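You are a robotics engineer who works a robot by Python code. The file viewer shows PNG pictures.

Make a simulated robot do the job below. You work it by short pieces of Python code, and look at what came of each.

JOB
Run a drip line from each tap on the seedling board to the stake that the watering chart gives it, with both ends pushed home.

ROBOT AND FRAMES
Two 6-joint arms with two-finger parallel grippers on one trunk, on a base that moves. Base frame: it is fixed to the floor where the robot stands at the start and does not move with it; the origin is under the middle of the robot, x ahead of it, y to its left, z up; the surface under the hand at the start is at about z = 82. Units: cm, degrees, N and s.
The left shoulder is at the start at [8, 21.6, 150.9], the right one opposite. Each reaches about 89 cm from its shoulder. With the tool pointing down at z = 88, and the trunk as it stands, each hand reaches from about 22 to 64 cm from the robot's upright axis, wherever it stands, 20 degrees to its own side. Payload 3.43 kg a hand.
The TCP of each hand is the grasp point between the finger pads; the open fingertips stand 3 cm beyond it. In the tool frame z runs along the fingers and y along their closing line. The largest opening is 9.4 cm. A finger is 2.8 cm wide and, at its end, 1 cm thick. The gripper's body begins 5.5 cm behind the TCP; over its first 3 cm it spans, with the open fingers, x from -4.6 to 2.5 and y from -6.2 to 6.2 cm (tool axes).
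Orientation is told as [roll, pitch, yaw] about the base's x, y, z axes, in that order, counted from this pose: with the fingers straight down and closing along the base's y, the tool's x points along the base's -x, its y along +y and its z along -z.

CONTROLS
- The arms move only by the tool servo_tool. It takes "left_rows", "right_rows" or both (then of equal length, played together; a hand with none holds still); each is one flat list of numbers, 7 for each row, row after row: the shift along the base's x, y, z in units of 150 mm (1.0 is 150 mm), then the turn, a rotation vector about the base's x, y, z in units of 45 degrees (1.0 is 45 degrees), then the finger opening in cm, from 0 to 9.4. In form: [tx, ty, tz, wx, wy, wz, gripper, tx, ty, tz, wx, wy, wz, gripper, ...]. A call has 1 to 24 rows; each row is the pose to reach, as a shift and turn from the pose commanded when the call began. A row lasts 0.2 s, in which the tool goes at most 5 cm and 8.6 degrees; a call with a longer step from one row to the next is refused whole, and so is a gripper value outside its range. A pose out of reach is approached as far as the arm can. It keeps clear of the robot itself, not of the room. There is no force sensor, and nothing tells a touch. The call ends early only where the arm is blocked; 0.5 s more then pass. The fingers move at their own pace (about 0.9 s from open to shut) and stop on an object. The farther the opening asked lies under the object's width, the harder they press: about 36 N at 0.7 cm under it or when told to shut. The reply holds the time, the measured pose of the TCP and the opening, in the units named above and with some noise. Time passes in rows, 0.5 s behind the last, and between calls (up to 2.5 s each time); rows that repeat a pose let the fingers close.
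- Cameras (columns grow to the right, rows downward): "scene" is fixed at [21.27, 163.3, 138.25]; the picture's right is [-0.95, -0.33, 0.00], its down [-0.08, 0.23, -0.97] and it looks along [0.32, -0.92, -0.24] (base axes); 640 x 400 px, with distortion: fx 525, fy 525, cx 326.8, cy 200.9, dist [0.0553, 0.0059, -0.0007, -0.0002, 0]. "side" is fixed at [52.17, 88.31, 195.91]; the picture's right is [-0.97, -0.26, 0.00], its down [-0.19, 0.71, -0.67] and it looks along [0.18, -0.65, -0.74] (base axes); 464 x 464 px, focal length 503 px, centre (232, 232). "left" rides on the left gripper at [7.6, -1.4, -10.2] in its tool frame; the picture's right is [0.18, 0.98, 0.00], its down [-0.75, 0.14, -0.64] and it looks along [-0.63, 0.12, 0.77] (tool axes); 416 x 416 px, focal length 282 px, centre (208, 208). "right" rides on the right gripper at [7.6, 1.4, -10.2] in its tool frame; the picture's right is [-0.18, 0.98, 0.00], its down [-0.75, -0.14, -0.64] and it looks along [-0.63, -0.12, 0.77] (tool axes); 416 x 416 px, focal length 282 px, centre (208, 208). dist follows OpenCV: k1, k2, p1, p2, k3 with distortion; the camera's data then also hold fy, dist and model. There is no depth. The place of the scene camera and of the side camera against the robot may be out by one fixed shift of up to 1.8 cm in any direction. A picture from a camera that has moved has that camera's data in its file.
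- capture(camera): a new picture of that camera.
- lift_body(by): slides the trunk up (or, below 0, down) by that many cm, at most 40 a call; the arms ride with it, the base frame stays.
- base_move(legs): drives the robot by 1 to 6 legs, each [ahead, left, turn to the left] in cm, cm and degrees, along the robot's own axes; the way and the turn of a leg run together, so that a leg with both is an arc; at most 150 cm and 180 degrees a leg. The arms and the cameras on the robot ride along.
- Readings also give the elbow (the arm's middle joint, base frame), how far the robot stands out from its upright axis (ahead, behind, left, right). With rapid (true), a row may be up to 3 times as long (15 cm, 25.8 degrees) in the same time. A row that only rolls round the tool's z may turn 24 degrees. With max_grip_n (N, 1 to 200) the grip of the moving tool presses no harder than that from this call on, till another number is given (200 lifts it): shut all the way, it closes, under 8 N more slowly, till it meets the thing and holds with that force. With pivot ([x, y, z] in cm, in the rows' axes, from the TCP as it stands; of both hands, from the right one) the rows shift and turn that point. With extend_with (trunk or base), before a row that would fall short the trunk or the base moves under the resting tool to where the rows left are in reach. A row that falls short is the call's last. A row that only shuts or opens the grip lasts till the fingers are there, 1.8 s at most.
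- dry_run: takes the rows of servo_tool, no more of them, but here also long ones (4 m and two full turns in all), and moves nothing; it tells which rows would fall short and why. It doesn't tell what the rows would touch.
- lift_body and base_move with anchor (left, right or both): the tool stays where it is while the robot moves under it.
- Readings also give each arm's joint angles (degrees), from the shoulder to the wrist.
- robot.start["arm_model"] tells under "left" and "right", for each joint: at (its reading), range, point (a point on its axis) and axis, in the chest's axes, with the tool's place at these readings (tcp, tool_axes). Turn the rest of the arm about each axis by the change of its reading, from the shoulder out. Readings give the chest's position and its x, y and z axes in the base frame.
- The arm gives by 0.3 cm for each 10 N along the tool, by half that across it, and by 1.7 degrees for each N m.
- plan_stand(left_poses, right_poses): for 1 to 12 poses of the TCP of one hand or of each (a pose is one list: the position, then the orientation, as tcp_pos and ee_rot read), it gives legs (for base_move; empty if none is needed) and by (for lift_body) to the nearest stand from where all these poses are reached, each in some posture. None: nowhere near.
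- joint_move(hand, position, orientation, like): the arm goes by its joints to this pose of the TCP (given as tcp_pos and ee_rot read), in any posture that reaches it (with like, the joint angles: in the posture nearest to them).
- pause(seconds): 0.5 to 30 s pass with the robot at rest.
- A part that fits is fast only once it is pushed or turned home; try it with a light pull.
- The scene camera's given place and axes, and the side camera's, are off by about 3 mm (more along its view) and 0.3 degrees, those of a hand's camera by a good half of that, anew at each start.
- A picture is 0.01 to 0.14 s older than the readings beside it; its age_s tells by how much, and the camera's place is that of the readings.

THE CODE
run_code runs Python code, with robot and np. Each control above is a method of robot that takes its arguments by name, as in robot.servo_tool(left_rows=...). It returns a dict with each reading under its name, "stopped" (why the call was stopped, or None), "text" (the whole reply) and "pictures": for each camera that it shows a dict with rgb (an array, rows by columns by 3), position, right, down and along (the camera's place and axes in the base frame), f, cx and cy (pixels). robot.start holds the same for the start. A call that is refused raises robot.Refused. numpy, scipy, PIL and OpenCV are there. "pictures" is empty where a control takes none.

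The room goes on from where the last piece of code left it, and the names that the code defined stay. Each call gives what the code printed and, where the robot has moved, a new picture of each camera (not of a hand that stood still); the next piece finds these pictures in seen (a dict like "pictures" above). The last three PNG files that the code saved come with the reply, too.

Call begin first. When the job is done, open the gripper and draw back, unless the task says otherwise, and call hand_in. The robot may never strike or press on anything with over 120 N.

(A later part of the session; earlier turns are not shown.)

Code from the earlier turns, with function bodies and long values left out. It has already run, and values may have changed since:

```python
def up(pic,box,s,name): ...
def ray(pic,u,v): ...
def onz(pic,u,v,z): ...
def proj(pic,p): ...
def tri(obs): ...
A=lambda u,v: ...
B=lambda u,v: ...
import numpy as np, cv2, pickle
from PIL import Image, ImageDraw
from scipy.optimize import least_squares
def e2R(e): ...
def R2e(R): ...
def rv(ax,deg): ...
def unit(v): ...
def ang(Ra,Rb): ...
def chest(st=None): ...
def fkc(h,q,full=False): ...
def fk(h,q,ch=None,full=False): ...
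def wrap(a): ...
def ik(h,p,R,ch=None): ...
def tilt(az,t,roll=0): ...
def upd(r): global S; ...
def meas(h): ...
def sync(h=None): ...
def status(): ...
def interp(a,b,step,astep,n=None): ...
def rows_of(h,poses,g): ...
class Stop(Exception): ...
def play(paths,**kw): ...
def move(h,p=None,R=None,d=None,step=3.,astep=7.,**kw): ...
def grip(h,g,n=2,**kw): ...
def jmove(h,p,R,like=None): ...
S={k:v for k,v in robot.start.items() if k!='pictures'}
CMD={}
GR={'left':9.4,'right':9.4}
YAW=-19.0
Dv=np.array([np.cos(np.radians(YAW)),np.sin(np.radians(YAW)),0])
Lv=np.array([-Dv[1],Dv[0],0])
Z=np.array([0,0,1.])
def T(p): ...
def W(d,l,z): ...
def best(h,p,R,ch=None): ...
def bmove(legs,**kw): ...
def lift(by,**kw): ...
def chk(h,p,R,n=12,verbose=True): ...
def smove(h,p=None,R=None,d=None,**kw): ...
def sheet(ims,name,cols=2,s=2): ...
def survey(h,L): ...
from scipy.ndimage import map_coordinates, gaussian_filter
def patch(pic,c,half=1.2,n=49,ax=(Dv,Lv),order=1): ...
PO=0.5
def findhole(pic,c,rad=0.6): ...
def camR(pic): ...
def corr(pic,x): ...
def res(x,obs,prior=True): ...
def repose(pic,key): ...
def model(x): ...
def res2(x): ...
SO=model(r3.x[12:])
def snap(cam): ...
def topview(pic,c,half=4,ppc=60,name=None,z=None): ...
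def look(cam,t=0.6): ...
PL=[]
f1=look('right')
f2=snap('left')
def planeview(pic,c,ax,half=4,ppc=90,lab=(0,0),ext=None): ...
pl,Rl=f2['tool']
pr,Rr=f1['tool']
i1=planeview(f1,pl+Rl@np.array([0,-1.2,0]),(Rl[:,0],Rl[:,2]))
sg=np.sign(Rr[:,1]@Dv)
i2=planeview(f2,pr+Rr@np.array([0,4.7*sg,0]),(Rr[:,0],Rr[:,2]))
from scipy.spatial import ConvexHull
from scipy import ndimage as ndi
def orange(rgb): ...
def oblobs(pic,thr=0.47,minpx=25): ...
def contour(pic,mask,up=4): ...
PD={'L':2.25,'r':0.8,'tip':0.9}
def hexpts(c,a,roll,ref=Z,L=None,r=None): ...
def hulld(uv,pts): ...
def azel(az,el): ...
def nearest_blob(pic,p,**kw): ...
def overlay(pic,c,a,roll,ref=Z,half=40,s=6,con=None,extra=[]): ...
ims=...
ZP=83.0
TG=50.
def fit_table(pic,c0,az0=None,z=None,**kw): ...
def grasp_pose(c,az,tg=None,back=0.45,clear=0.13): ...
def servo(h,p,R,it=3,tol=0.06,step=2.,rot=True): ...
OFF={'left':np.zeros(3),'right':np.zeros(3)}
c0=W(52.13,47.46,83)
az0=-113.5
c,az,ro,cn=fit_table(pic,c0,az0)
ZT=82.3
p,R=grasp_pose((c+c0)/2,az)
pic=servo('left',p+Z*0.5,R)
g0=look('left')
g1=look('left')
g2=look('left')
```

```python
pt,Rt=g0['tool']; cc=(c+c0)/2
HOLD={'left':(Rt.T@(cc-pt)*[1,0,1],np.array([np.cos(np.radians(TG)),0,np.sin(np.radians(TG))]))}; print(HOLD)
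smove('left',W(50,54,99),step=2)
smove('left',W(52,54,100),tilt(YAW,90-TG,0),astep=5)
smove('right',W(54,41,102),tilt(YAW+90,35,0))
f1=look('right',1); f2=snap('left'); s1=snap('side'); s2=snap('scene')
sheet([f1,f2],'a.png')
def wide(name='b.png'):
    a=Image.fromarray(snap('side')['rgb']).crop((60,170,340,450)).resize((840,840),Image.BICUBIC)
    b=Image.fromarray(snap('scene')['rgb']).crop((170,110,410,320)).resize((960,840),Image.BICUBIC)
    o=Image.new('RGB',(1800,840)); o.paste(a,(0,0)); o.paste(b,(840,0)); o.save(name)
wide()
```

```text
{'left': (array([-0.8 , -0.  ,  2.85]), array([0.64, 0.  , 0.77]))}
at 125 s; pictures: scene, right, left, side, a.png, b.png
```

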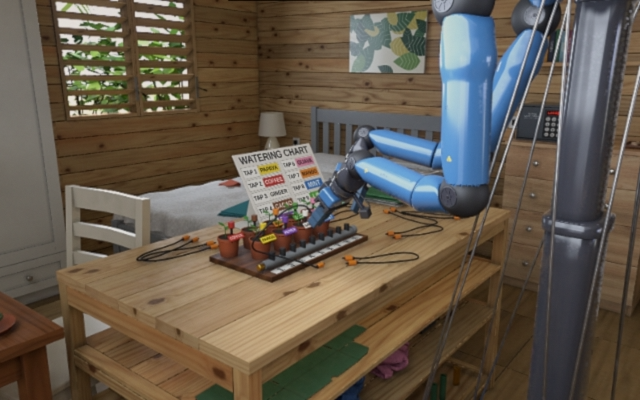

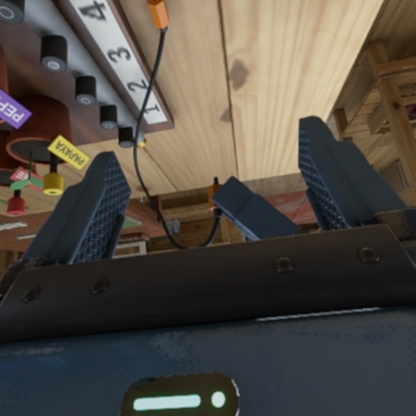

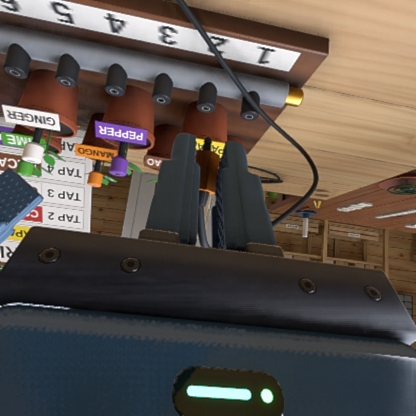

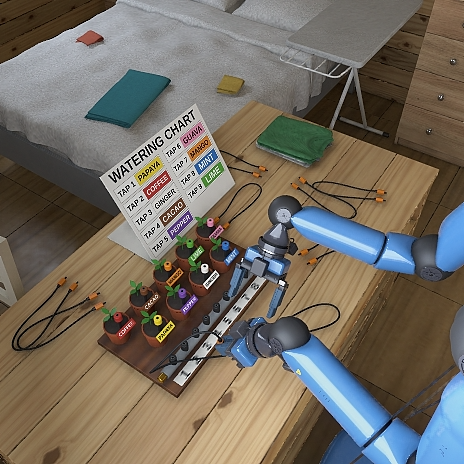

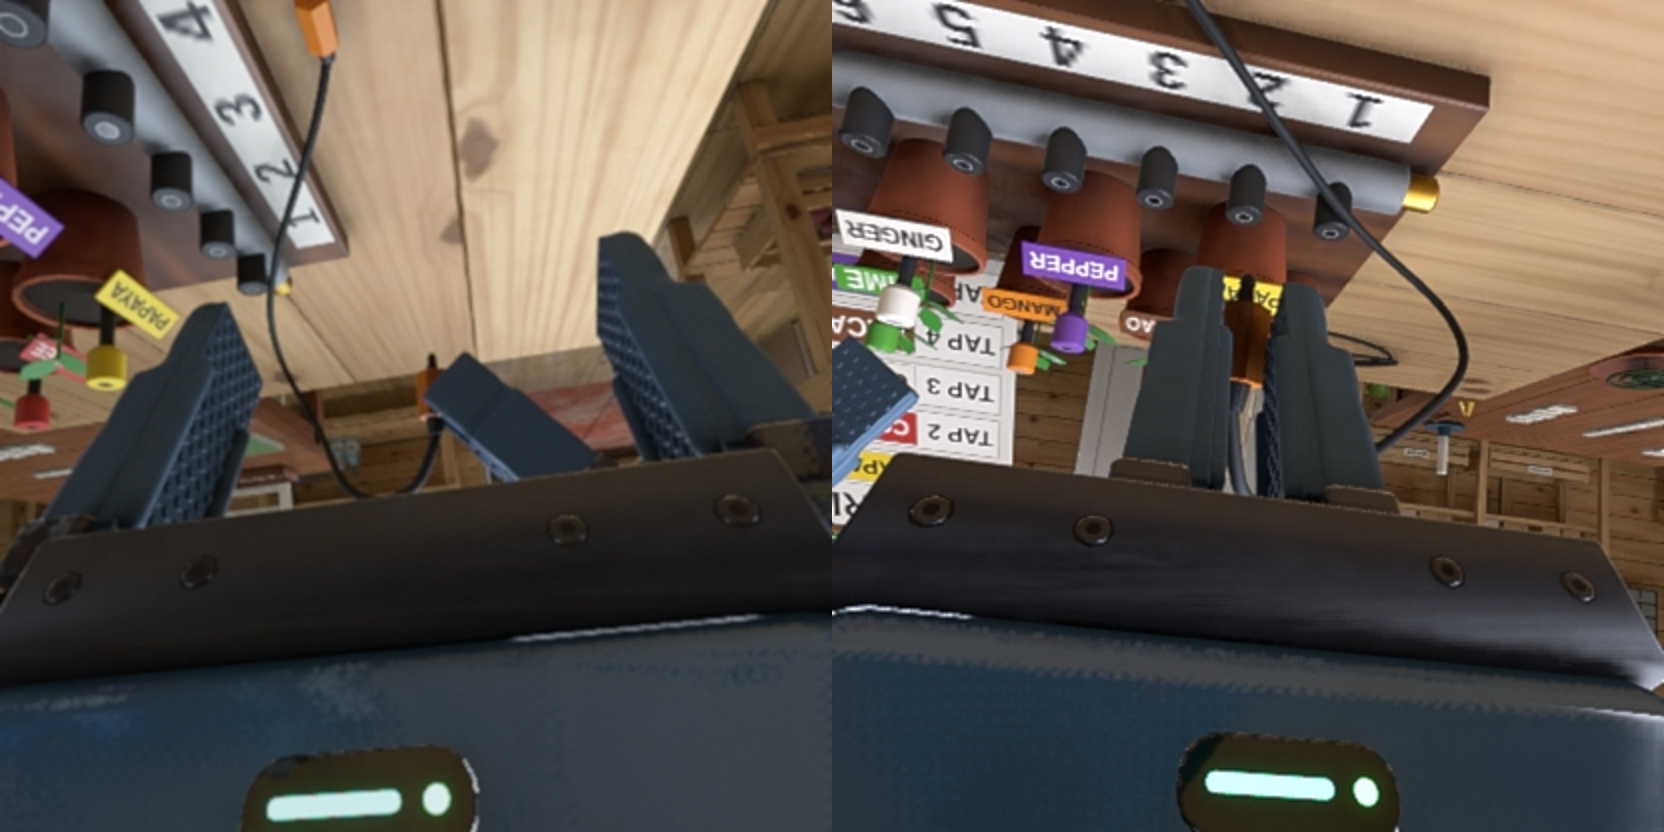

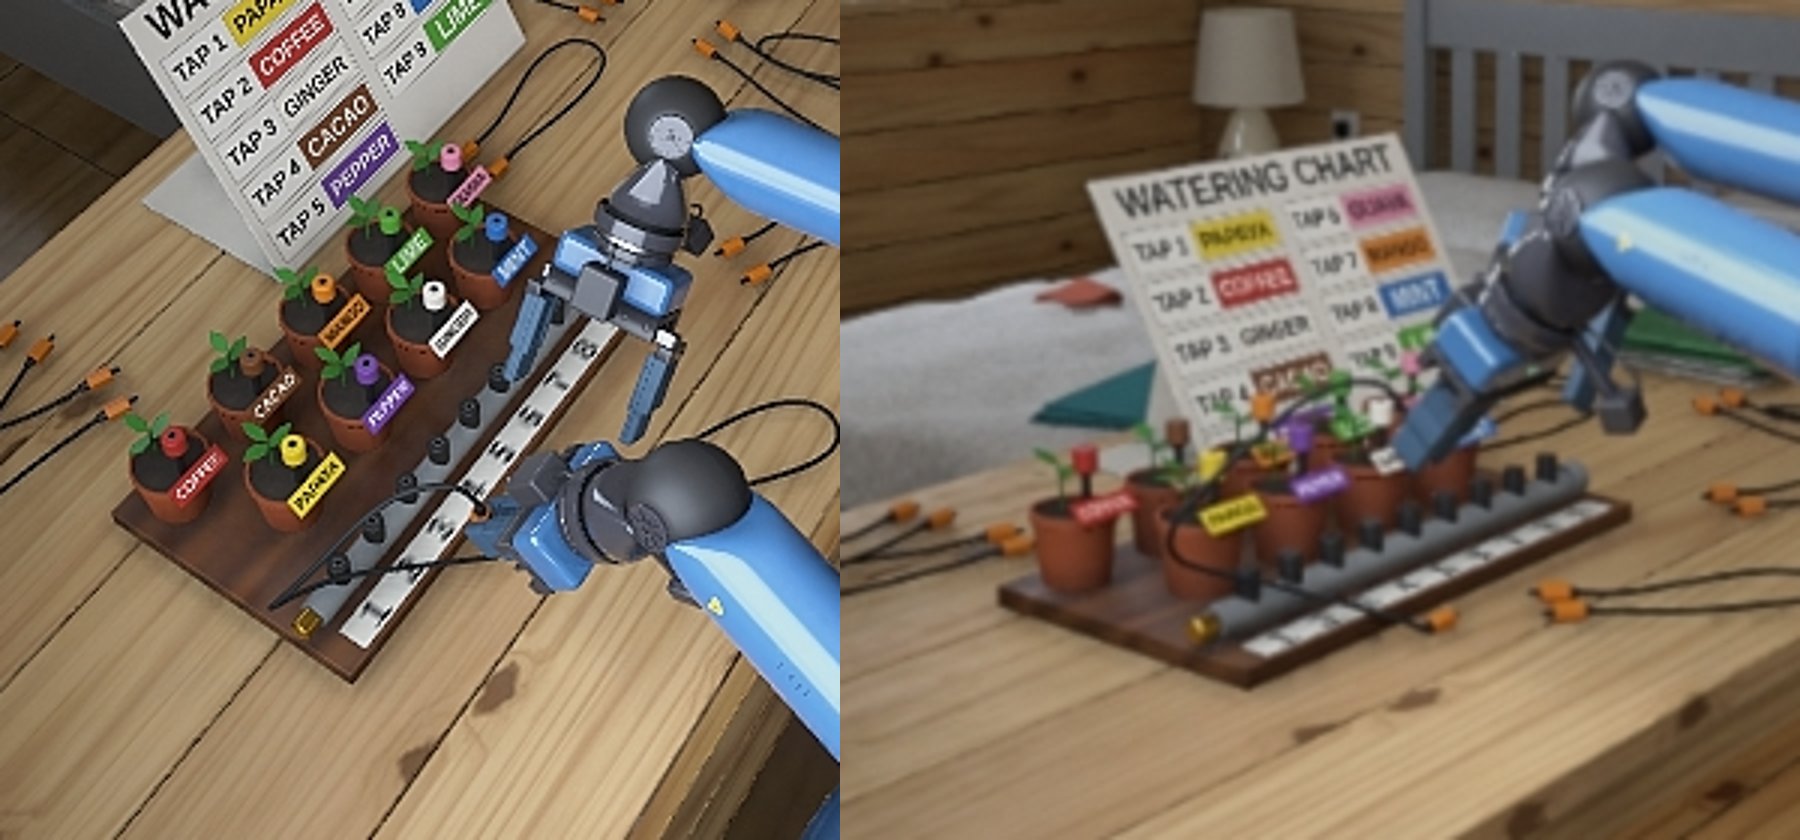

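```python
def plug_world(h,tool):
    c,a=HOLD[h]; return tool[0]+tool[1]@c, tool[1]@a
def draw_plug(im,tip,half,ppc,col=(0,255,0)):
    dr=ImageDraw.Draw(im); f=lambda x,y:((half+tip[0]+x)*ppc,(half+tip[1]+y)*ppc)
    t=PD['tip']; Lb=PD['L']
    for sx in (-1,1):
        dr.line([f(sx*.3,0),f(sx*.15,0)],fill=col); dr.line([f(sx*.75,-t),f(sx*.75,-t-Lb)],fill=col)
        dr.line([f(sx*.75,-t),f(sx*.55,-t)],fill=col); dr.line([f(sx*.75,-t-Lb),f(sx*.55,-t-Lb)],fill=col)
    dr.line([f(0,0.1),f(0,0.4)],fill=col); dr.line([f(0,-t-Lb-.8),f(0,-t-Lb-1.1)],fill=col)
def plugview(pic,tool,h,half=3,ppc=80):
    """view rectified on the plane through the plug's axis that faces the camera; tip down"""
    c,a=plug_world(h,tool); v=unit(c-pic['position']); e=unit(np.cross(a,v))
    im=planeview(pic,c+a*(PD['L']/2+PD['tip']-1),(e,a),half,ppc); draw_plug(im,(0,1),half,ppc)
    return im,tool[1].T@e
ims=[]
for pr_,tl in [((54,44,104),25),((54,44,102),35)]:
    smove('right',W(*pr_),tilt(YAW+90,tl,0)); f1=look('right'); f2=snap('left')
    im,e=plugview(f1,f2['tool'],'left'); ims.append(im); print(e)
im,e=plugview(f2,f2['tool'],'left'); ims.append(im); print(e)
sheet(ims,'a.png',3,1)
```

```text
[-0.76 -0.09  0.64]
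[-0.76 -0.08  0.64]
[-0.07 -1.    0.06]
at 128 s; pictures: scene, right, side, a.png
```

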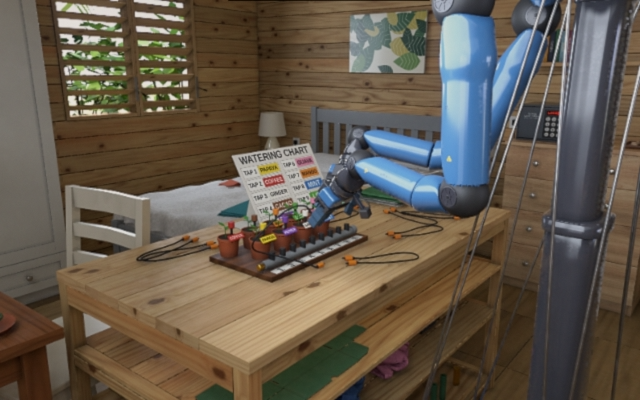

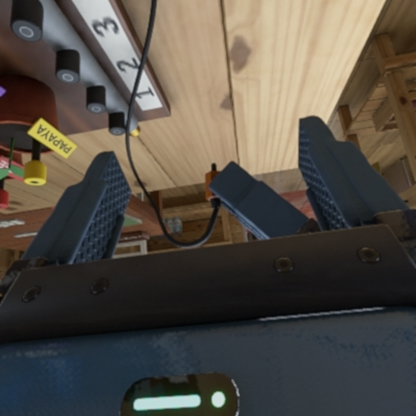

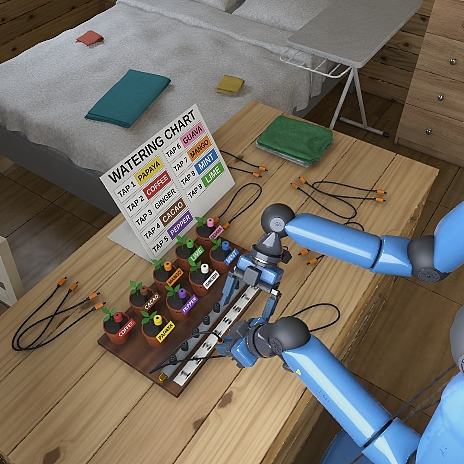

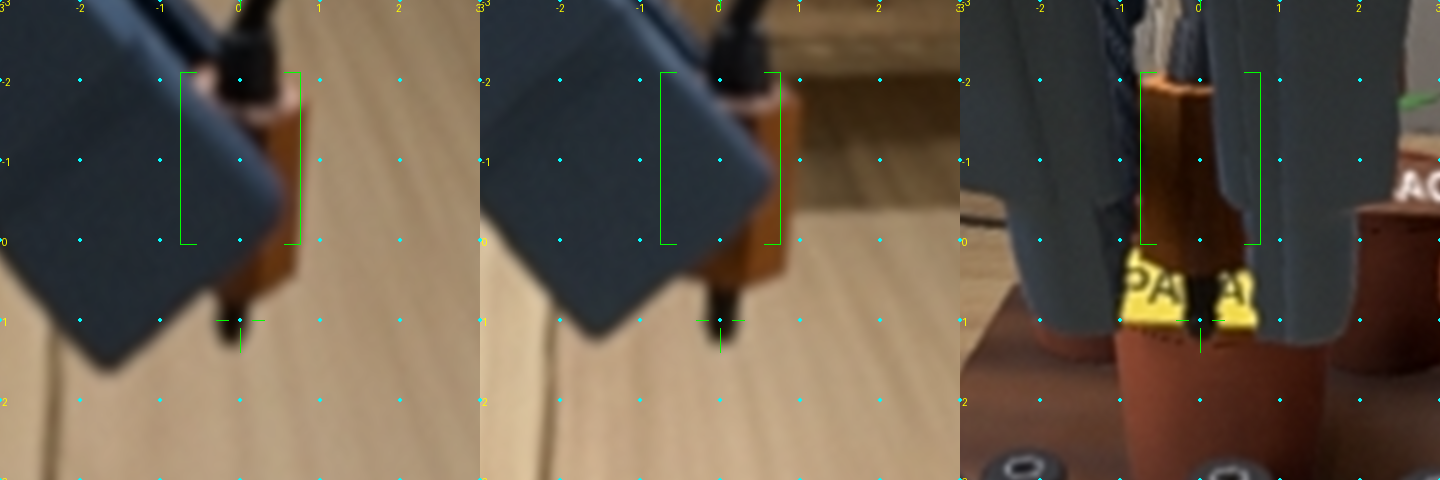

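```python
PD.update(L=2.2,r=0.78,tip=0.95)
TIPD=PD['L']/2+PD['tip']
def set_hold(h,tip,a): a=unit(a); HOLD[h]=(np.array(tip)-a*TIPD,a)
def hold_tip(h): return HOLD[h][0]+HOLD[h][1]*TIPD
def adj_hold(h,de=0,da=0,dy=0,dang=0,dyaw=0):
    c,a=HOLD[h]; e=np.array([-a[2],0,a[0]]); tip=hold_tip(h)+e*de+a*da+np.array([0,dy,0])
    set_hold(h,tip,a+e*np.tan(np.radians(dang))+np.array([0,1,0])*np.tan(np.radians(dyaw)))
adj_hold('left',de=-0.06,da=0.22,dang=-4); print(HOLD,hold_tip('left'))
def ins_R(h,az):
    """tool orientation with the held plug straight down, fingers leaning toward table-azimuth az"""
    a=HOLD[h][1]; R=tilt(YAW+az,np.degrees(np.arctan2(a[0],a[2])),0); w=R@a; ax=np.cross(w,-Z); s=np.linalg.norm(ax)
    return (rv(ax,np.degrees(np.arcsin(s))) if s>1e-6 else np.eye(3))@R
def ins_pose(h,k,az,above):
    R=ins_R(h,az); return SO[k]+Z*above-R@hold_tip(h),R
USED=set()
def visible(pic,p):
    if (p-pic['position'])@pic['along']<3: return False
    u,v=proj(pic,p); return 10<u<406 and 8<v<232+(u-208)*(0.11 if pic['cam']=='left' else -0.11)
def localize(pic,target=None,verbose=False,rad=0.36):
    obs=[]
    for k,c in SO.items():
        if k in USED or not visible(pic,c): continue
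        v=unit(pic['position']-c)
        if v[2]<0.25: continue
        uv,s,x=findhole(pic,c,rad)
        if s<0.45 and np.hypot(*x)<0.6: obs.append((k,uv,s))
    if not obs: return pic,[]
    w=[(1.0 if o[0]==target else 0.6) for o in obs]
    f=lambda x:np.r_[np.concatenate([(proj({**pic,'position':pic['position']+x},SO[k])-uv)*ww for (k,uv,s),ww in zip(obs,w)]),x*2.5]
    r=least_squares(f,np.zeros(3),loss='cauchy',f_scale=0.5)
    if verbose: print(pic['cam'],'shift',T(r.x),[(o[0],np.round(e,1).tolist()) for o,e in zip(obs,f(r.x)[:-3].reshape(-1,2))])
    q={**pic,'position':pic['position']+r.x}; q['tool']=(pic['tool'][0]+r.x,pic['tool'][1]); return q,obs
def findtip(pic,tip,a,rad=0.4):
    """dark spigot's end in a view rectified on its axis"""
    v=unit(tip-pic['position']); e=unit(np.cross(a,v)); ppc=40; half=1.5; n=int(2*half*ppc)+1
    im=patch(pic,tip,half,n,(e,a),order=3); g=np.log(im.mean(2).clip(0,255)+30)
    G=np.linspace(-half,half,n); X,Y=np.meshgrid(G,G)
    d=np.hypot(X,np.maximum(Y+0.22,0))-0.22; sel=(Y>-0.5)
    ins=sel&(d<-0.02)&(d>-0.16); out=sel&(d>0.03)&(d<0.17)
    K=(out/out.sum()-ins/ins.sum()).astype(np.float32)
    sc=cv2.filter2D(g.astype(np.float32),-1,K); sc[(np.abs(X)>rad)|(np.abs(Y)>rad)]=-9
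    j,i=np.unravel_index(sc.argmax(),sc.shape)
    return tip+e*G[i]+a*G[j],sc.max(),(G[i],G[j])
def sockview(pic,k,tip=None,half=2.5,ppc=80,up=1.2):
    c=SO[k]; v=unit(c-pic['position']); e=unit(np.cross(-Z,v))
    im=planeview(pic,c+Z*up,(e,-Z),half,ppc); dr=ImageDraw.Draw(im)
    def f(p):
        o=pic['position']; nrm=np.cross(e,Z); q=o+(p-o)*((c-o)@nrm)/((p-o)@nrm)-(c+Z*up); return ((half+q@e)*ppc,(half-q[2])*ppc)
    for rr0 in (0.45,0.9): dr.line([f(c+rr0*azel(t,0)) for t in range(0,361,15)],fill=(0,255,0))
    if tip is not None:
        x,y=f(tip); dr.line([(x-14,y),(x+14,y)],fill=(255,0,255)); dr.line([(x,y),(x,y+12)],fill=(255,0,255))
    return im
def other(h): return 'right' if h=='left' else 'left'
def measure(h,k,obs=True,verbose=True):
    own=look(h); o=snap(other(h)) if obs else None
    own,_=localize(own,k,verbose); c,a=plug_world(h,own['tool']); tip=c+a*TIPD
    t1,s1,x1=findtip(own,tip,a); print('pred tip',T(tip-SO[k]),'own',np.round(x1,2),round(s1,2))
    if not obs: return tip,[sockview(own,k,tip)],own,None
    o,_=localize(o,k,verbose); t2,s2,x2=findtip(o,tip,a)
    p,e=tri([(own,*proj(own,t1)),(o,*proj(o,t2))]); print('obs',np.round(x2,2),round(s2,2),'-> tip rel',T(p-SO[k]),e)
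    return p,[sockview(own,k,t1),sockview(o,k,t2)],own,o
smove('right',W(60,32,106),tilt(YAW+80,25,0))
p,R=ins_pose('left',2,0,1.2)
smove('left',p+Z*8,R,step=2); servo('left',p,R)
smove('right',W(63,43,97),tilt(YAW+80,22,0))
tip,ims,own,o=measure('left',2); sheet(ims,'a.png',2,1.3)
```

```text
{'left': (array([-0.72,  0.  ,  3.08]), array([0.69, 0.  , 0.72]))} [0.71 0.   4.55]
left shift [-0.03  0.07 -0.02] [(1, [0.0, 0.1]), (2, [0.0, -0.1]), (3, [-0.0, -0.0]), (4, [0.0, 0.0])]
pred tip [-0.13 -0.06  1.11] own [ 0.03 -0.05] 0.51
right shift [ 0.05 -0.13  0.05] [(1, [0.7, -0.7]), (2, [0.1, -0.2]), (3, [0.1, 0.1]), (4, [-0.1, 0.0]), (5, [-0.2, 0.0]), ('pepper', [7.0, 0.4])]
obs [ 0.03 -0.07] 0.43 -> tip rel [-0.11 -0.08  1.17] [array([0.1, 0.3]), array([ 0. , -0.2])]
at 136 s; pictures: scene, right, left, side, a.png
```

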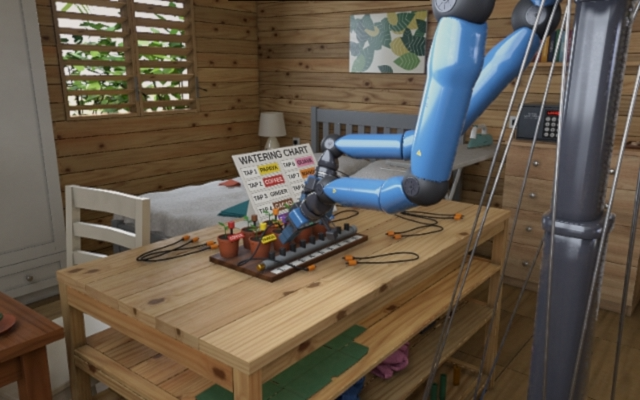

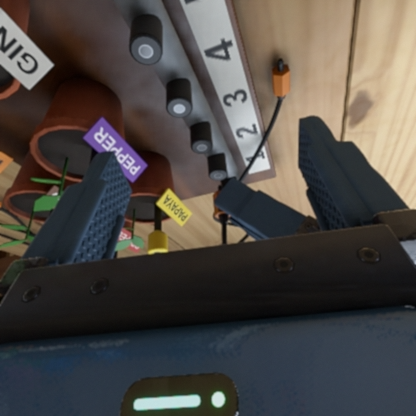

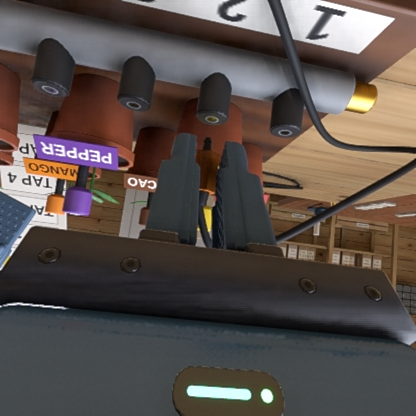

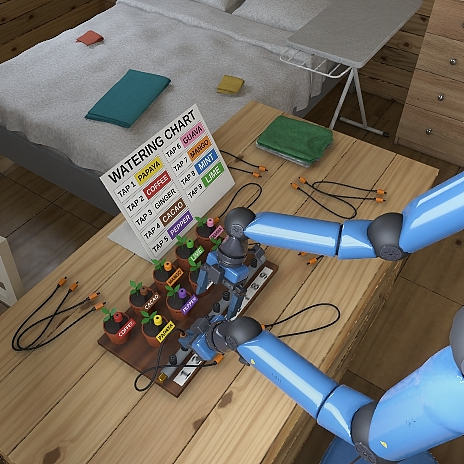

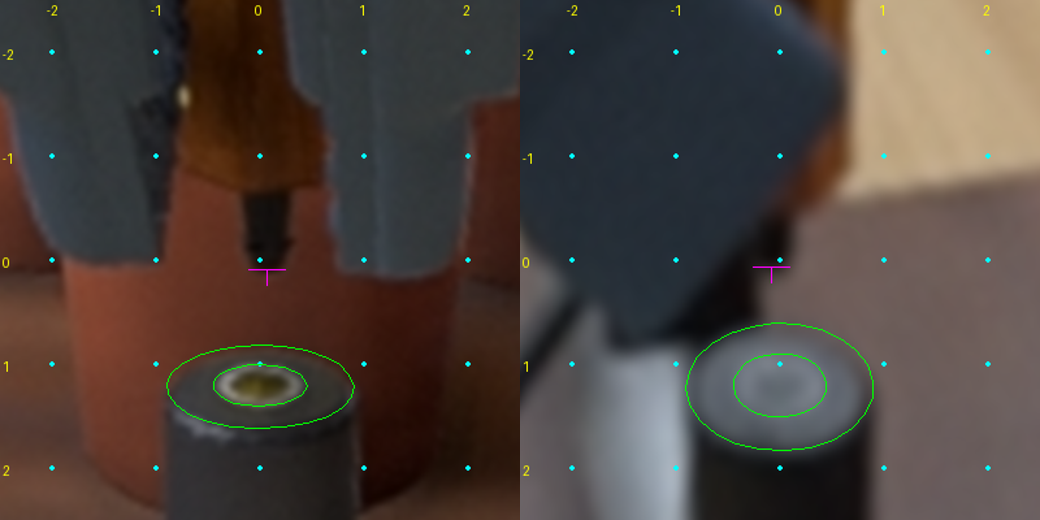

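```python
adj_hold('left',da=-0.05,dy=-0.02)
move('left',d=W(0.11,0.08,-0.5))
tip,ims,own,o=measure('left',2)
e=SO[2]-tip; print(T(e))
z0=CMD['left'][0][2]+e[2]
move('left',d=e*[1,1,0])
IM=ims[:]
for dz in (-0.4,-0.9,-1.2):
    p=CMD['left'][0].copy(); p[2]=z0+dz; move('left',p,step=0.3)
    own,_=localize(look('left')); o,_=localize(snap('right')); c,a=plug_world('left',own['tool']); print(dz,T(c+a*TIPD-SO[2]),T(meas('left')[0]-CMD['left'][0]),S['left_finger_gap'])
    IM+=[sockview(own,2,c+a*TIPD),sockview(o,2,c+a*TIPD)]
sheet(IM[0::2]+IM[1::2],'a.png',4,1)
```

```text
left shift [-0.18 -0.1  -0.06] [(1, [0.0, -0.1]), (2, [0.0, -0.1]), (3, [-0.0, 0.0]), (4, [-0.1, 0.1])]
pred tip [ 0.   -0.02  0.74] own [0. 0.] 0.54
right shift [ 0.05 -0.13  0.02] [(1, [3.0, 0.0]), (2, [0.3, -0.7]), (3, [0.1, 0.2]), (4, [-0.2, 0.1]), (5, [-0.4, 0.0])]
obs [0.05 0.  ] 0.48 -> tip rel [ 0.06 -0.01  0.72] [array([0. , 0.1]), array([ 0., -0.])]
[-0.06  0.01 -0.72]
-0.4 [-0.05 -0.01 -0.25] [ 0.01 -0.09  0.22] 1.36
-0.9 [-0.05 -0.01 -0.45] [ 0.03 -0.19  0.46] 1.36
-1.2 [ 0.   -0.02 -0.57] [-0.06 -0.11  0.71] 1.38
at 142 s; pictures: scene, left, side, a.png
```

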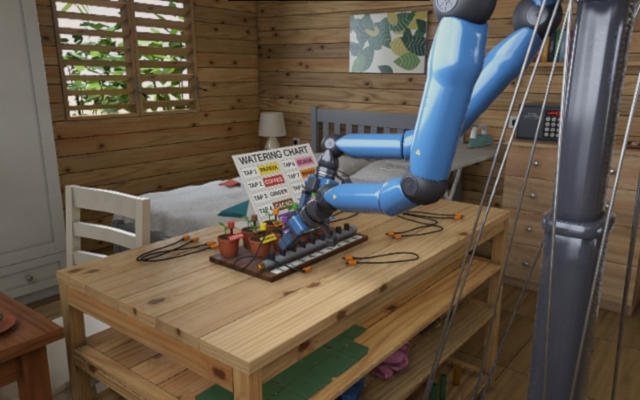

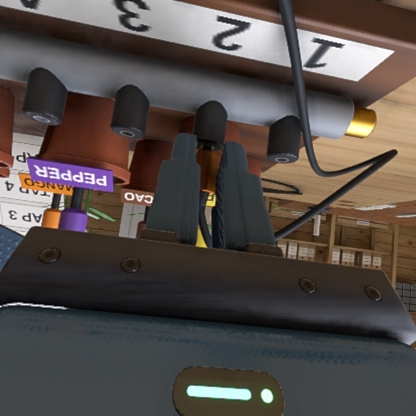

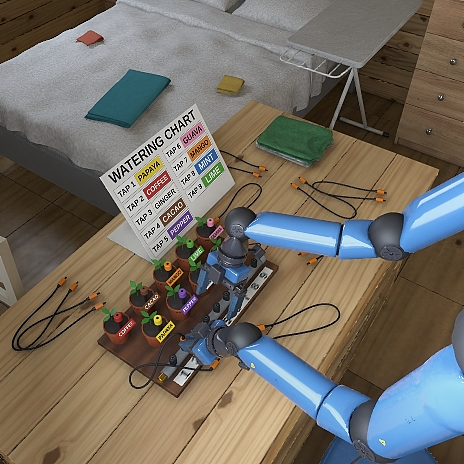

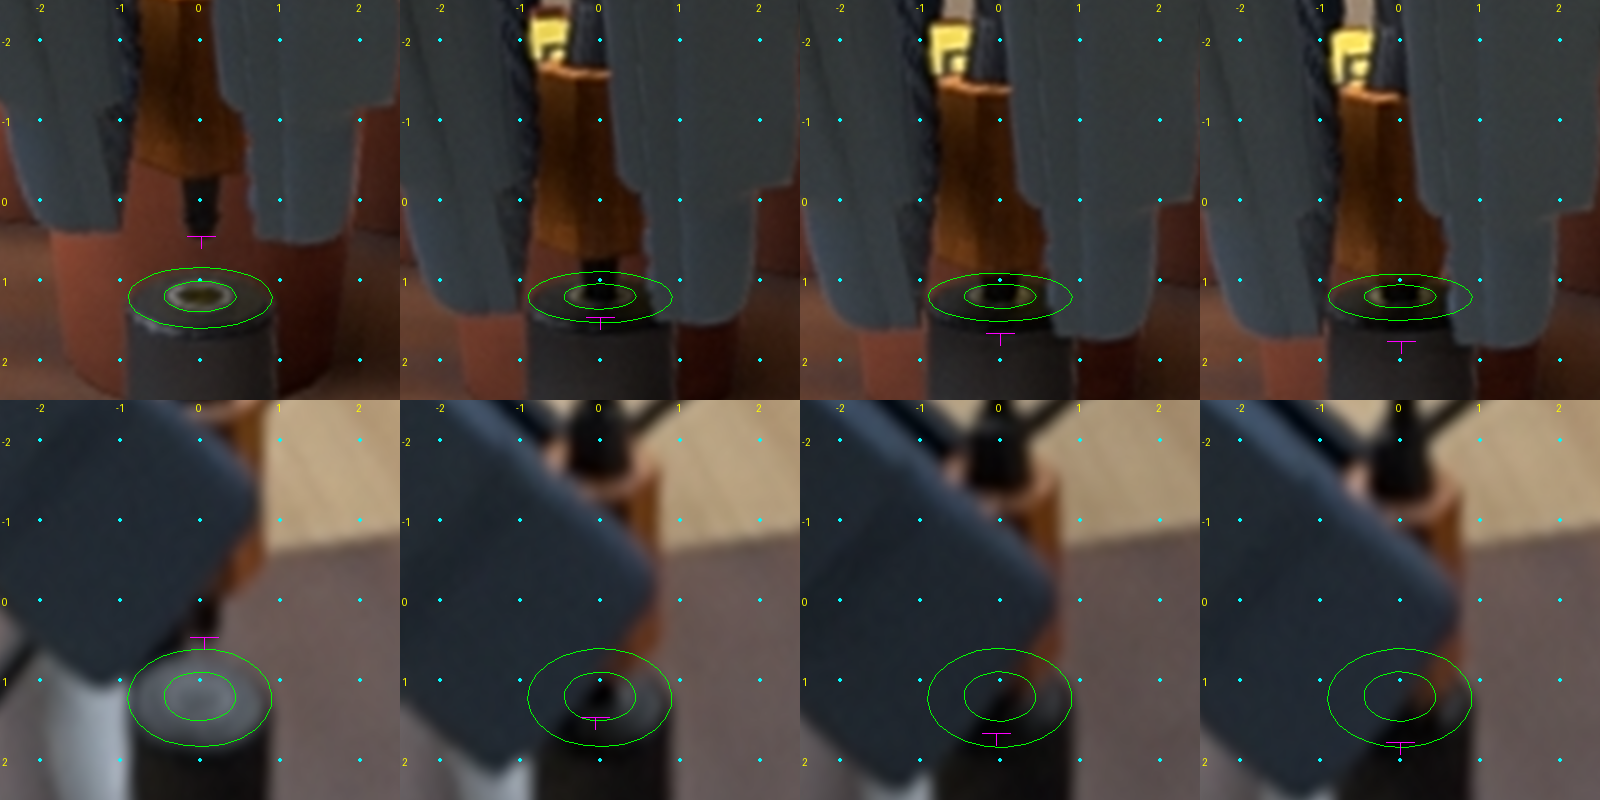

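```python
IM=[]
USED.add(2)
for dz in (-1.4,-1.6,-1.8):
    p=CMD['left'][0].copy(); p[2]=z0+dz; move('left',p,step=0.3)
    own,_=localize(look('left')); o,_=localize(snap('right')); c,a=plug_world('left',own['tool']); rel=T(c+a*TIPD-SO[2]); print(dz,rel,T(meas('left')[0]-CMD['left'][0]),S['left_finger_gap'],ang(meas('left')[1],CMD['left'][1]))
    IM+=[sockview(own,2,c+a*TIPD),sockview(o,2,c+a*TIPD)]
    if rel[2]<-0.9: break
sheet(IM[0::2]+IM[1::2],'a.png',len(IM)//2,1)
```

```text
-1.4 [ 0.01 -0.02 -0.85] [-0.13 -0.01  0.55] 1.38 0.50600792315278
-1.6 [ 0.04 -0.01 -0.99] [ 0.07 -0.18  0.57] 1.38 0.9121333323545795
at 145 s; pictures: scene, left, side, a.png
```

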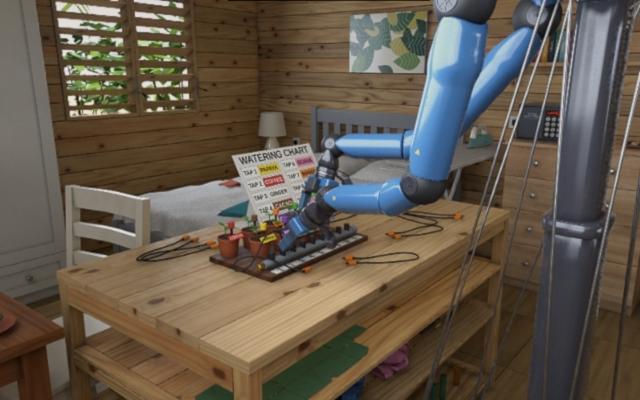

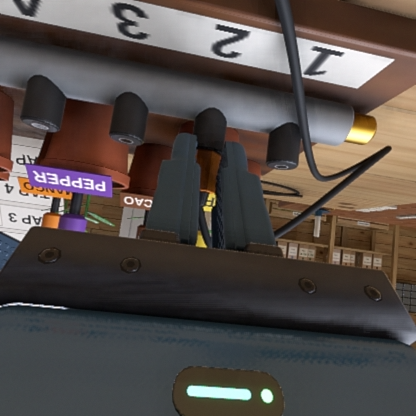

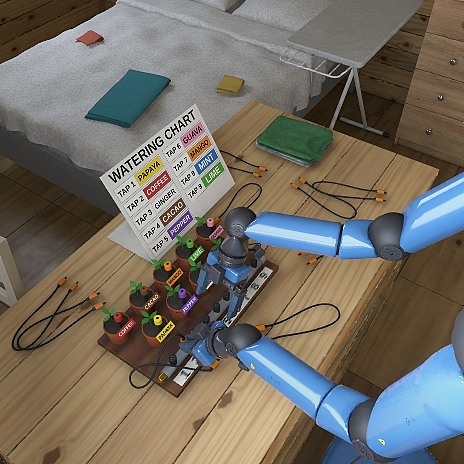

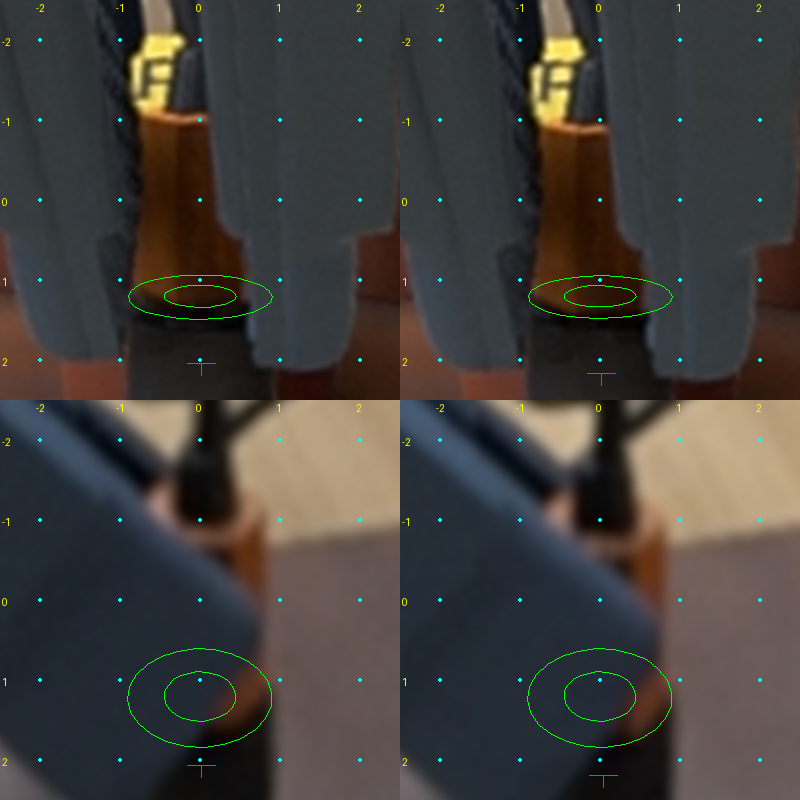

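```python
IM=[]
for dz in (-1.85,-1.05,-0.75):
    p=CMD['left'][0].copy(); p[2]=z0+dz; move('left',p,step=0.3)
    own,_=localize(look('left')); o,_=localize(snap('right')); c,a=plug_world('left',own['tool']); rel=T(c+a*TIPD-SO[2]); print(dz,rel,T(meas('left')[0]-CMD['left'][0]),S['left_finger_gap'],ang(meas('left')[1],CMD['left'][1]))
    IM+=[sockview(own,2,c+a*TIPD),sockview(o,2,c+a*TIPD)]
sheet(IM[0::2]+IM[1::2],'a.png',len(IM)//2,1)
```

```text
-1.85 [ 0.01 -0.02 -0.99] [ 0.05 -0.17  0.8 ] 1.38 1.019803404879204
-1.05 [ 0.02 -0.01 -0.99] [ 0.09 -0.17  0.05] 1.37 0.3162277298936239
-0.75 [ 0.    0.   -0.99] [ 0.12  0.02 -0.15] 1.37 0.22360677504514154
at 149 s; pictures: scene, side, a.png
```

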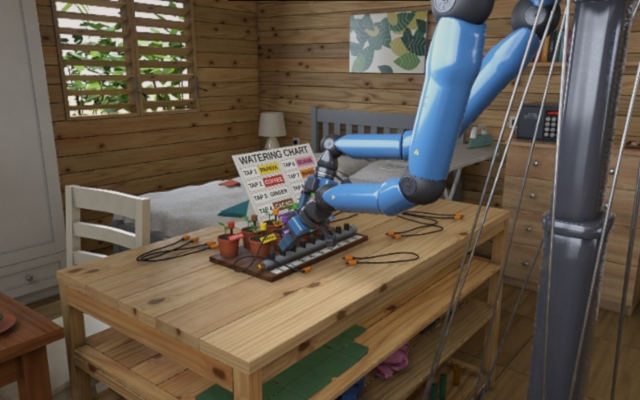

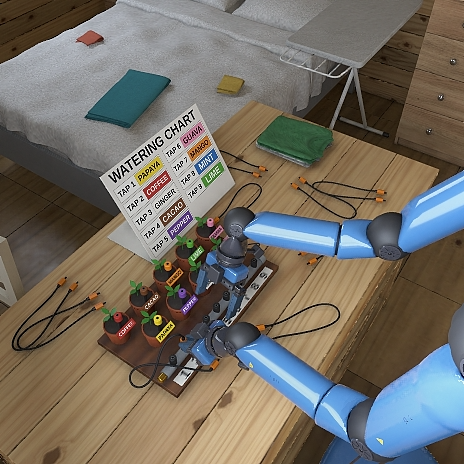

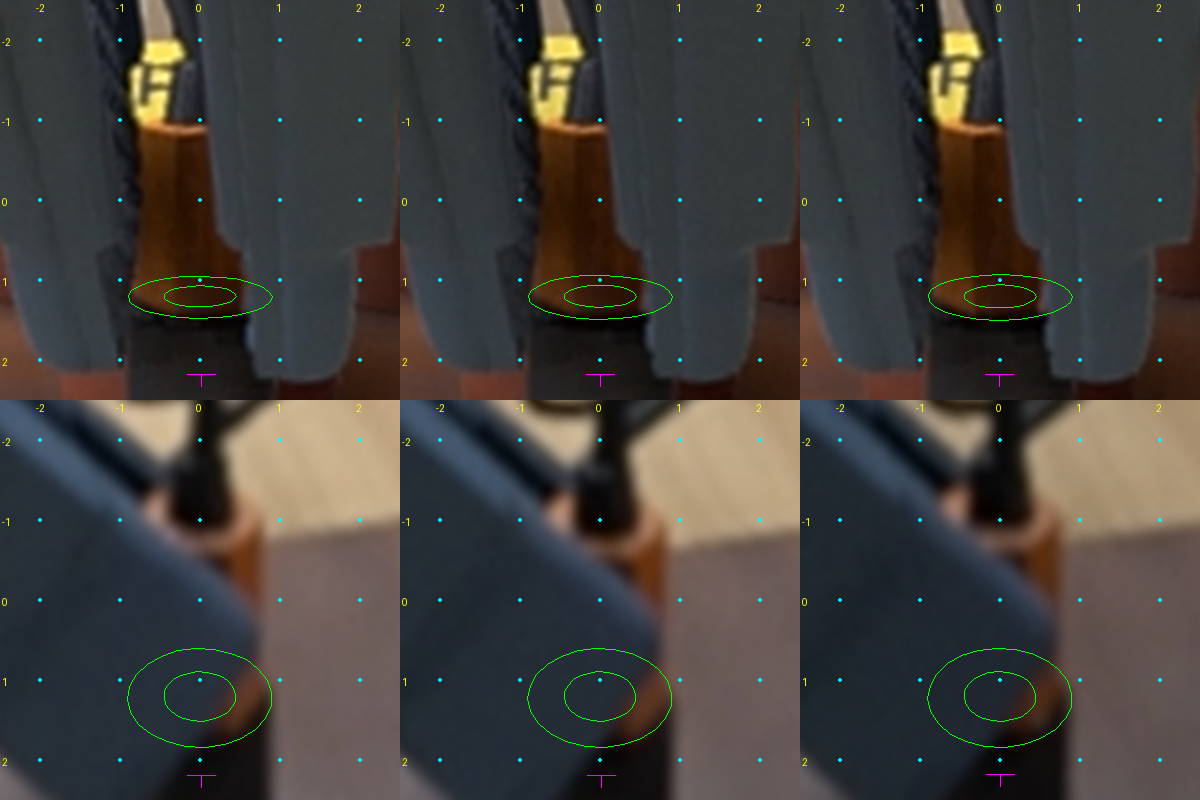

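```python
p=CMD['left'][0].copy(); p[2]=z0-1.0; move('left',p)
grip('left',3.2,n=3)
R=CMD['left'][1]; move('left',d=-R[:,2]*5,step=1.5); g=look('left'); o=snap('right')
smove('right',W(56,22,106),tilt(YAW+80,25,0))
smove('left',d=W(-5,0,8)); g2=look('left')
sheet([sockview(localize(g)[0],2),sockview(localize(o)[0],2),Image.fromarray(g2['rgb']).rotate(180)],'a.png',3,1)
def wide(name='b.png',s=2.2):
    a=Image.fromarray(snap('side')['rgb']).crop((60,170,340,450)).resize((int(280*s),int(280*s)),Image.BICUBIC)
    b=Image.fromarray(snap('scene')['rgb']).crop((170,140,410,320)).resize((int(280*s*4/3),int(280*s)),Image.BICUBIC)
    o=Image.new('RGB',(a.width+b.width,a.height)); o.paste(a,(0,0)); o.paste(b,(a.width,0)); o.save(name)
wide()
```

```text
at 156 s; pictures: scene, right, left, side, a.png, b.png
```

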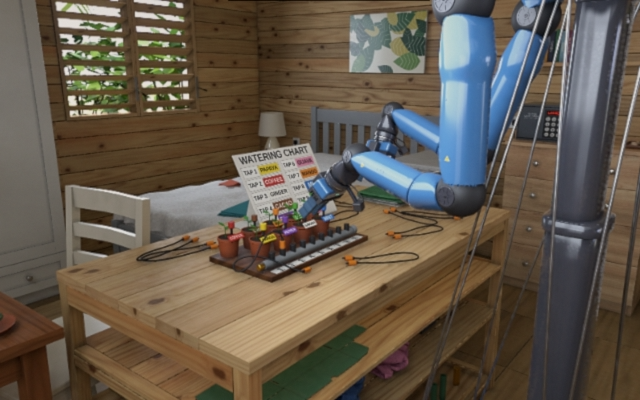

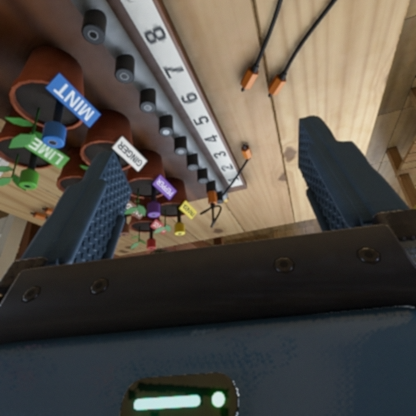

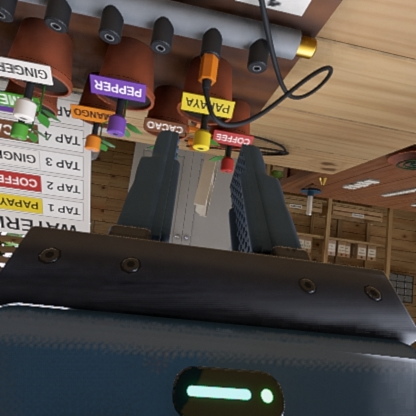

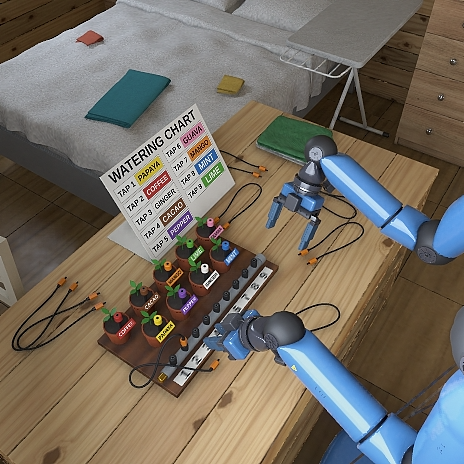

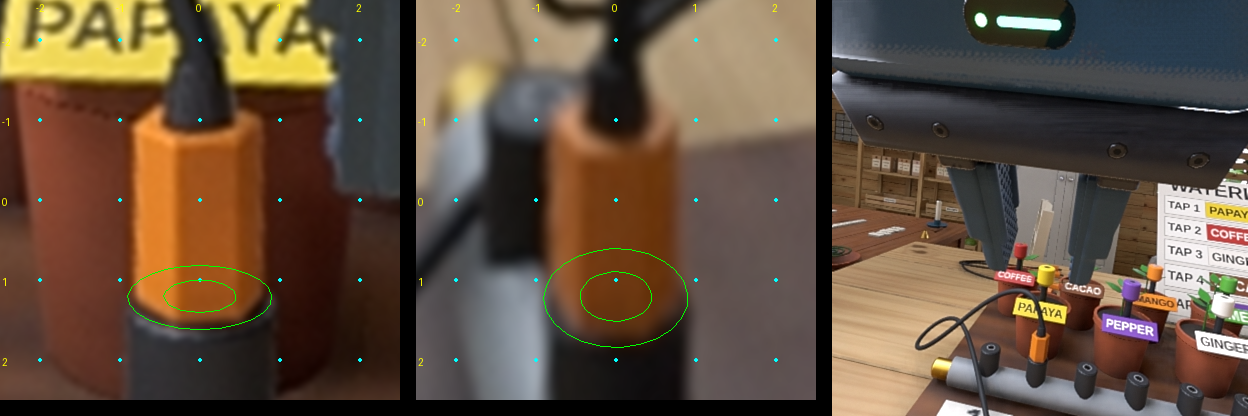

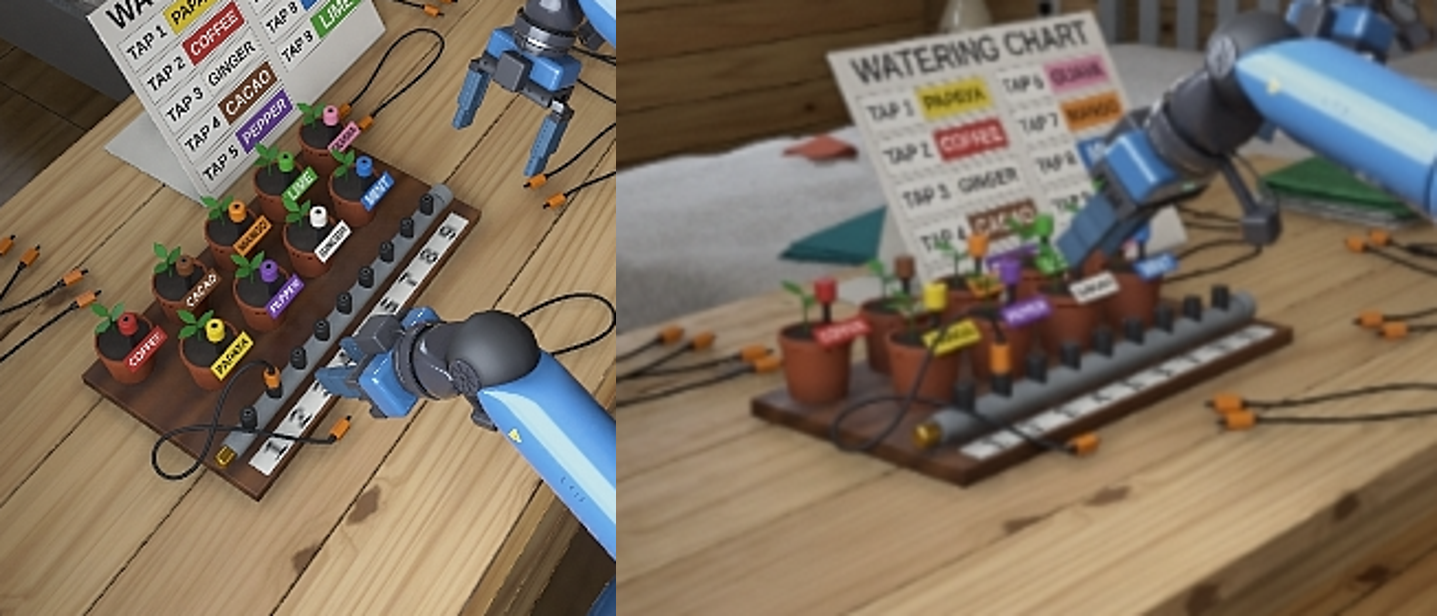

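```python
def boxpts(x,y,z,s=0.8):
    g=[np.linspace(a,b,max(2,int(np.ceil((b-a)/s))+1)) for a,b in (x,y,z)]
    return np.stack(np.meshgrid(*g),-1).reshape(-1,3)
def sph(c,r,n=200):
    i=np.arange(n)+.5; ph=np.arccos(1-2*i/n); t=np.pi*(1+5**.5)*i
    return np.array(c)+r*np.c_[np.cos(t)*np.sin(ph),np.sin(t)*np.sin(ph),np.cos(ph)]
def gpts(h,g):
    sy=-1 if h=='left' else 1; parts={}
    f=[boxpts((-1.4,1.4),(g/2,g/2+1),(0.5,3),.5),boxpts((-1.4,1.4),(g/2,g/2+1.8),(-2.5,0.5)),boxpts((-1.4,1.4),(g/2,g/2+2.2),(-5.5,-2.5))]; f=np.concatenate(f)
    parts['finger']=np.r_[f,f*[1,-1,1]]
    parts['body']=np.r_[boxpts((-2.5,2.5),(-5.8,5.8),(-11,-5.5)),boxpts((-4.6,-2.5),(-2.5,2.5),(-10,-5.5))]
    parts['wrist']=np.r_[sph((0,0,-13),4.2),sph((0,0,-20.5),5.2)]
    parts['cam']=sph((8.7,1.6*sy,-11.5),3.0)
    return parts
def sd_box(q,lo,hi):
    d=np.maximum(np.array(lo)-q,q-np.array(hi)); return np.linalg.norm(np.maximum(d,0),axis=1)+np.minimum(d.max(1),0)
def sd_cyl(q,c,r,z0,z1):
    d=np.c_[np.hypot(q[:,0]-c[0],q[:,1]-c[1])-r,np.maximum(z0-q[:,2],q[:,2]-z1)]; return np.linalg.norm(np.maximum(d,0),axis=1)+np.minimum(d.max(1),0)
def env(Pw,skip=None):
    q=np.c_[Pw@Dv,Pw@Lv,Pw[:,2]]; o={}
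    o['table']=sd_box(q,(36,-49,60),(111,98,ZT)); o['board']=sd_box(q,(59.5,17.5,80),(85.5,64.5,84.0)); o['pipe']=sd_box(q,(63.8,19,80),(66.7,64.5,86.4))
    for k,c in SO.items():
        t=T(c); top=t[2]+(3.0 if k in USED else 0)
        if k!=skip: o[k]=sd_cyl(q,t,0.95,84,top)
        if isinstance(k,str): o['pot '+k]=np.minimum(sd_cyl(q,t+[0.8,0,0],3.5,84,90.6),sd_box(q,t+[-3.8,-2.7,-4.5],t+[-2,2.7,-2.3]))
    n=unit([26.5,0,-14.5]); u=unit([14.5,0,26.5]); w=q-[90,0,82.3]
    o['chart']=np.minimum(sd_box(np.c_[w@n,q[:,1],w@u],(-.3,-3.5,0),(.3,38.5,30.5)),sd_box(q,(90,-3.5,80),(109,38.5,82.8)))
    o['cloth']=sd_box(q,(70,-48,80),(98,-24,86.5))
    return o
def clear(h,p,R,g=None,skip=None,n=3,ch=None):
    out=[]; parts={k:p+v@R.T for k,v in gpts(h,GR[h] if g is None else g).items()}
    s=ik(h,p,R,ch)
    if s:
        J=fk(h,s[0][0],ch,True)[2]; parts['arm']=np.concatenate([sph(J[3]+(J[5]-J[3])*t,6.5-1.5*t,60) for t in np.linspace(0,1,8)])
    for nm,Pw in parts.items():
        for k,d in env(Pw,skip).items():
            if nm=='finger' and k=='table': continue
            out.append((round(float(d.min()),1),nm,k))
    return sorted(out,key=lambda t:t[0])[:n]
def contour(pic,mask,up=4):
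    f=pic['rgb'].astype(float); o=(f[...,0]-f[...,2]*1.45)/(f[...,0]*0.5+60)
    er=ndi.binary_erosion(mask); inside=np.median(o[er if er.any() else mask])
    lev=inside*0.52
    yy,xx=np.nonzero(mask); y0,y1,x0,x1=max(yy.min()-5,0),yy.max()+6,max(xx.min()-5,0),xx.max()+6
    oo=np.where(ndi.binary_dilation(mask,iterations=2),o,0)[y0:y1,x0:x1]
    big=cv2.resize(oo,None,fx=up,fy=up,interpolation=cv2.INTER_LINEAR)
    cs,_=cv2.findContours((big>lev).astype(np.uint8),cv2.RETR_EXTERNAL,cv2.CHAIN_APPROX_NONE)
    c=max(cs,key=len)[::2,0,:].astype(float)
    return (c+0.5)/up+[x0,y0]
def fit3d(pics,c0,az0,zprior=0.6):
    cons=[contour(p,nearest_blob(p,c0)[3]) for p in pics]; n=len(pics)
    def rs(x):
        H=hexpts(x[:3],azel(x[3],x[4]),x[5]); sh=x[6:].reshape(n,2); out=[]
        for p,cn,s in zip(pics,cons,sh):
            d=hulld(proj(p,H)+s,cn); out.append(np.where(d<0,d*0.6,d)*np.sqrt(40/len(cn)))
        return np.r_[np.concatenate(out),sh.ravel()*1.0,(x[2]-ZP-abs(np.sin(np.radians(x[4])))*1.0)*zprior,x[4]*0.02]
    b=min((least_squares(rs,np.r_[c0,az0,0,r0,np.zeros(2*n)],loss='soft_l1',f_scale=.5) for r0 in (0,20,40)),key=lambda r:r.cost); x=b.x
    return x[:3],x[3],x[4],x[5],cons
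c0=onz(snap('side'),60+341/2.2,170+428/2.2,83)+W(0.2,-1.5,0); print(T(c0))
smove('left',W(52,54,100),tilt(YAW+90,0))
pics=[]
for dd,dl in ((3,1),(-3,2),(0,7)):
    p,R=grasp_pose(c0,YAW-95); smove('left',p+W(dd,dl,7.5),R); grip('left',7,n=1); pics.append(look('left'))
c,az,el,ro,cons=fit3d(pics,c0,YAW-100); print(T(c),az-YAW,el,ro)
sheet([Image.fromarray(pics[1]['rgb'])]+[overlay(p,c,azel(az,el),ro,con=cn,half=30) for p,cn in zip(pics,cons)],'a.png',4,1)
print(clear('left',*grasp_pose(c,az),g=3))
```

```text
[57.37 52.29 83.  ]
[57.61 52.24 82.51] -88.65635799079149 1.837380583743207 11.62028946187082
[(-0.6, 'finger', 'board'), (0.9, 'body', 'pipe'), (1.2, 'body', 1)]
at 168 s; pictures: scene, left, side, a.png
```

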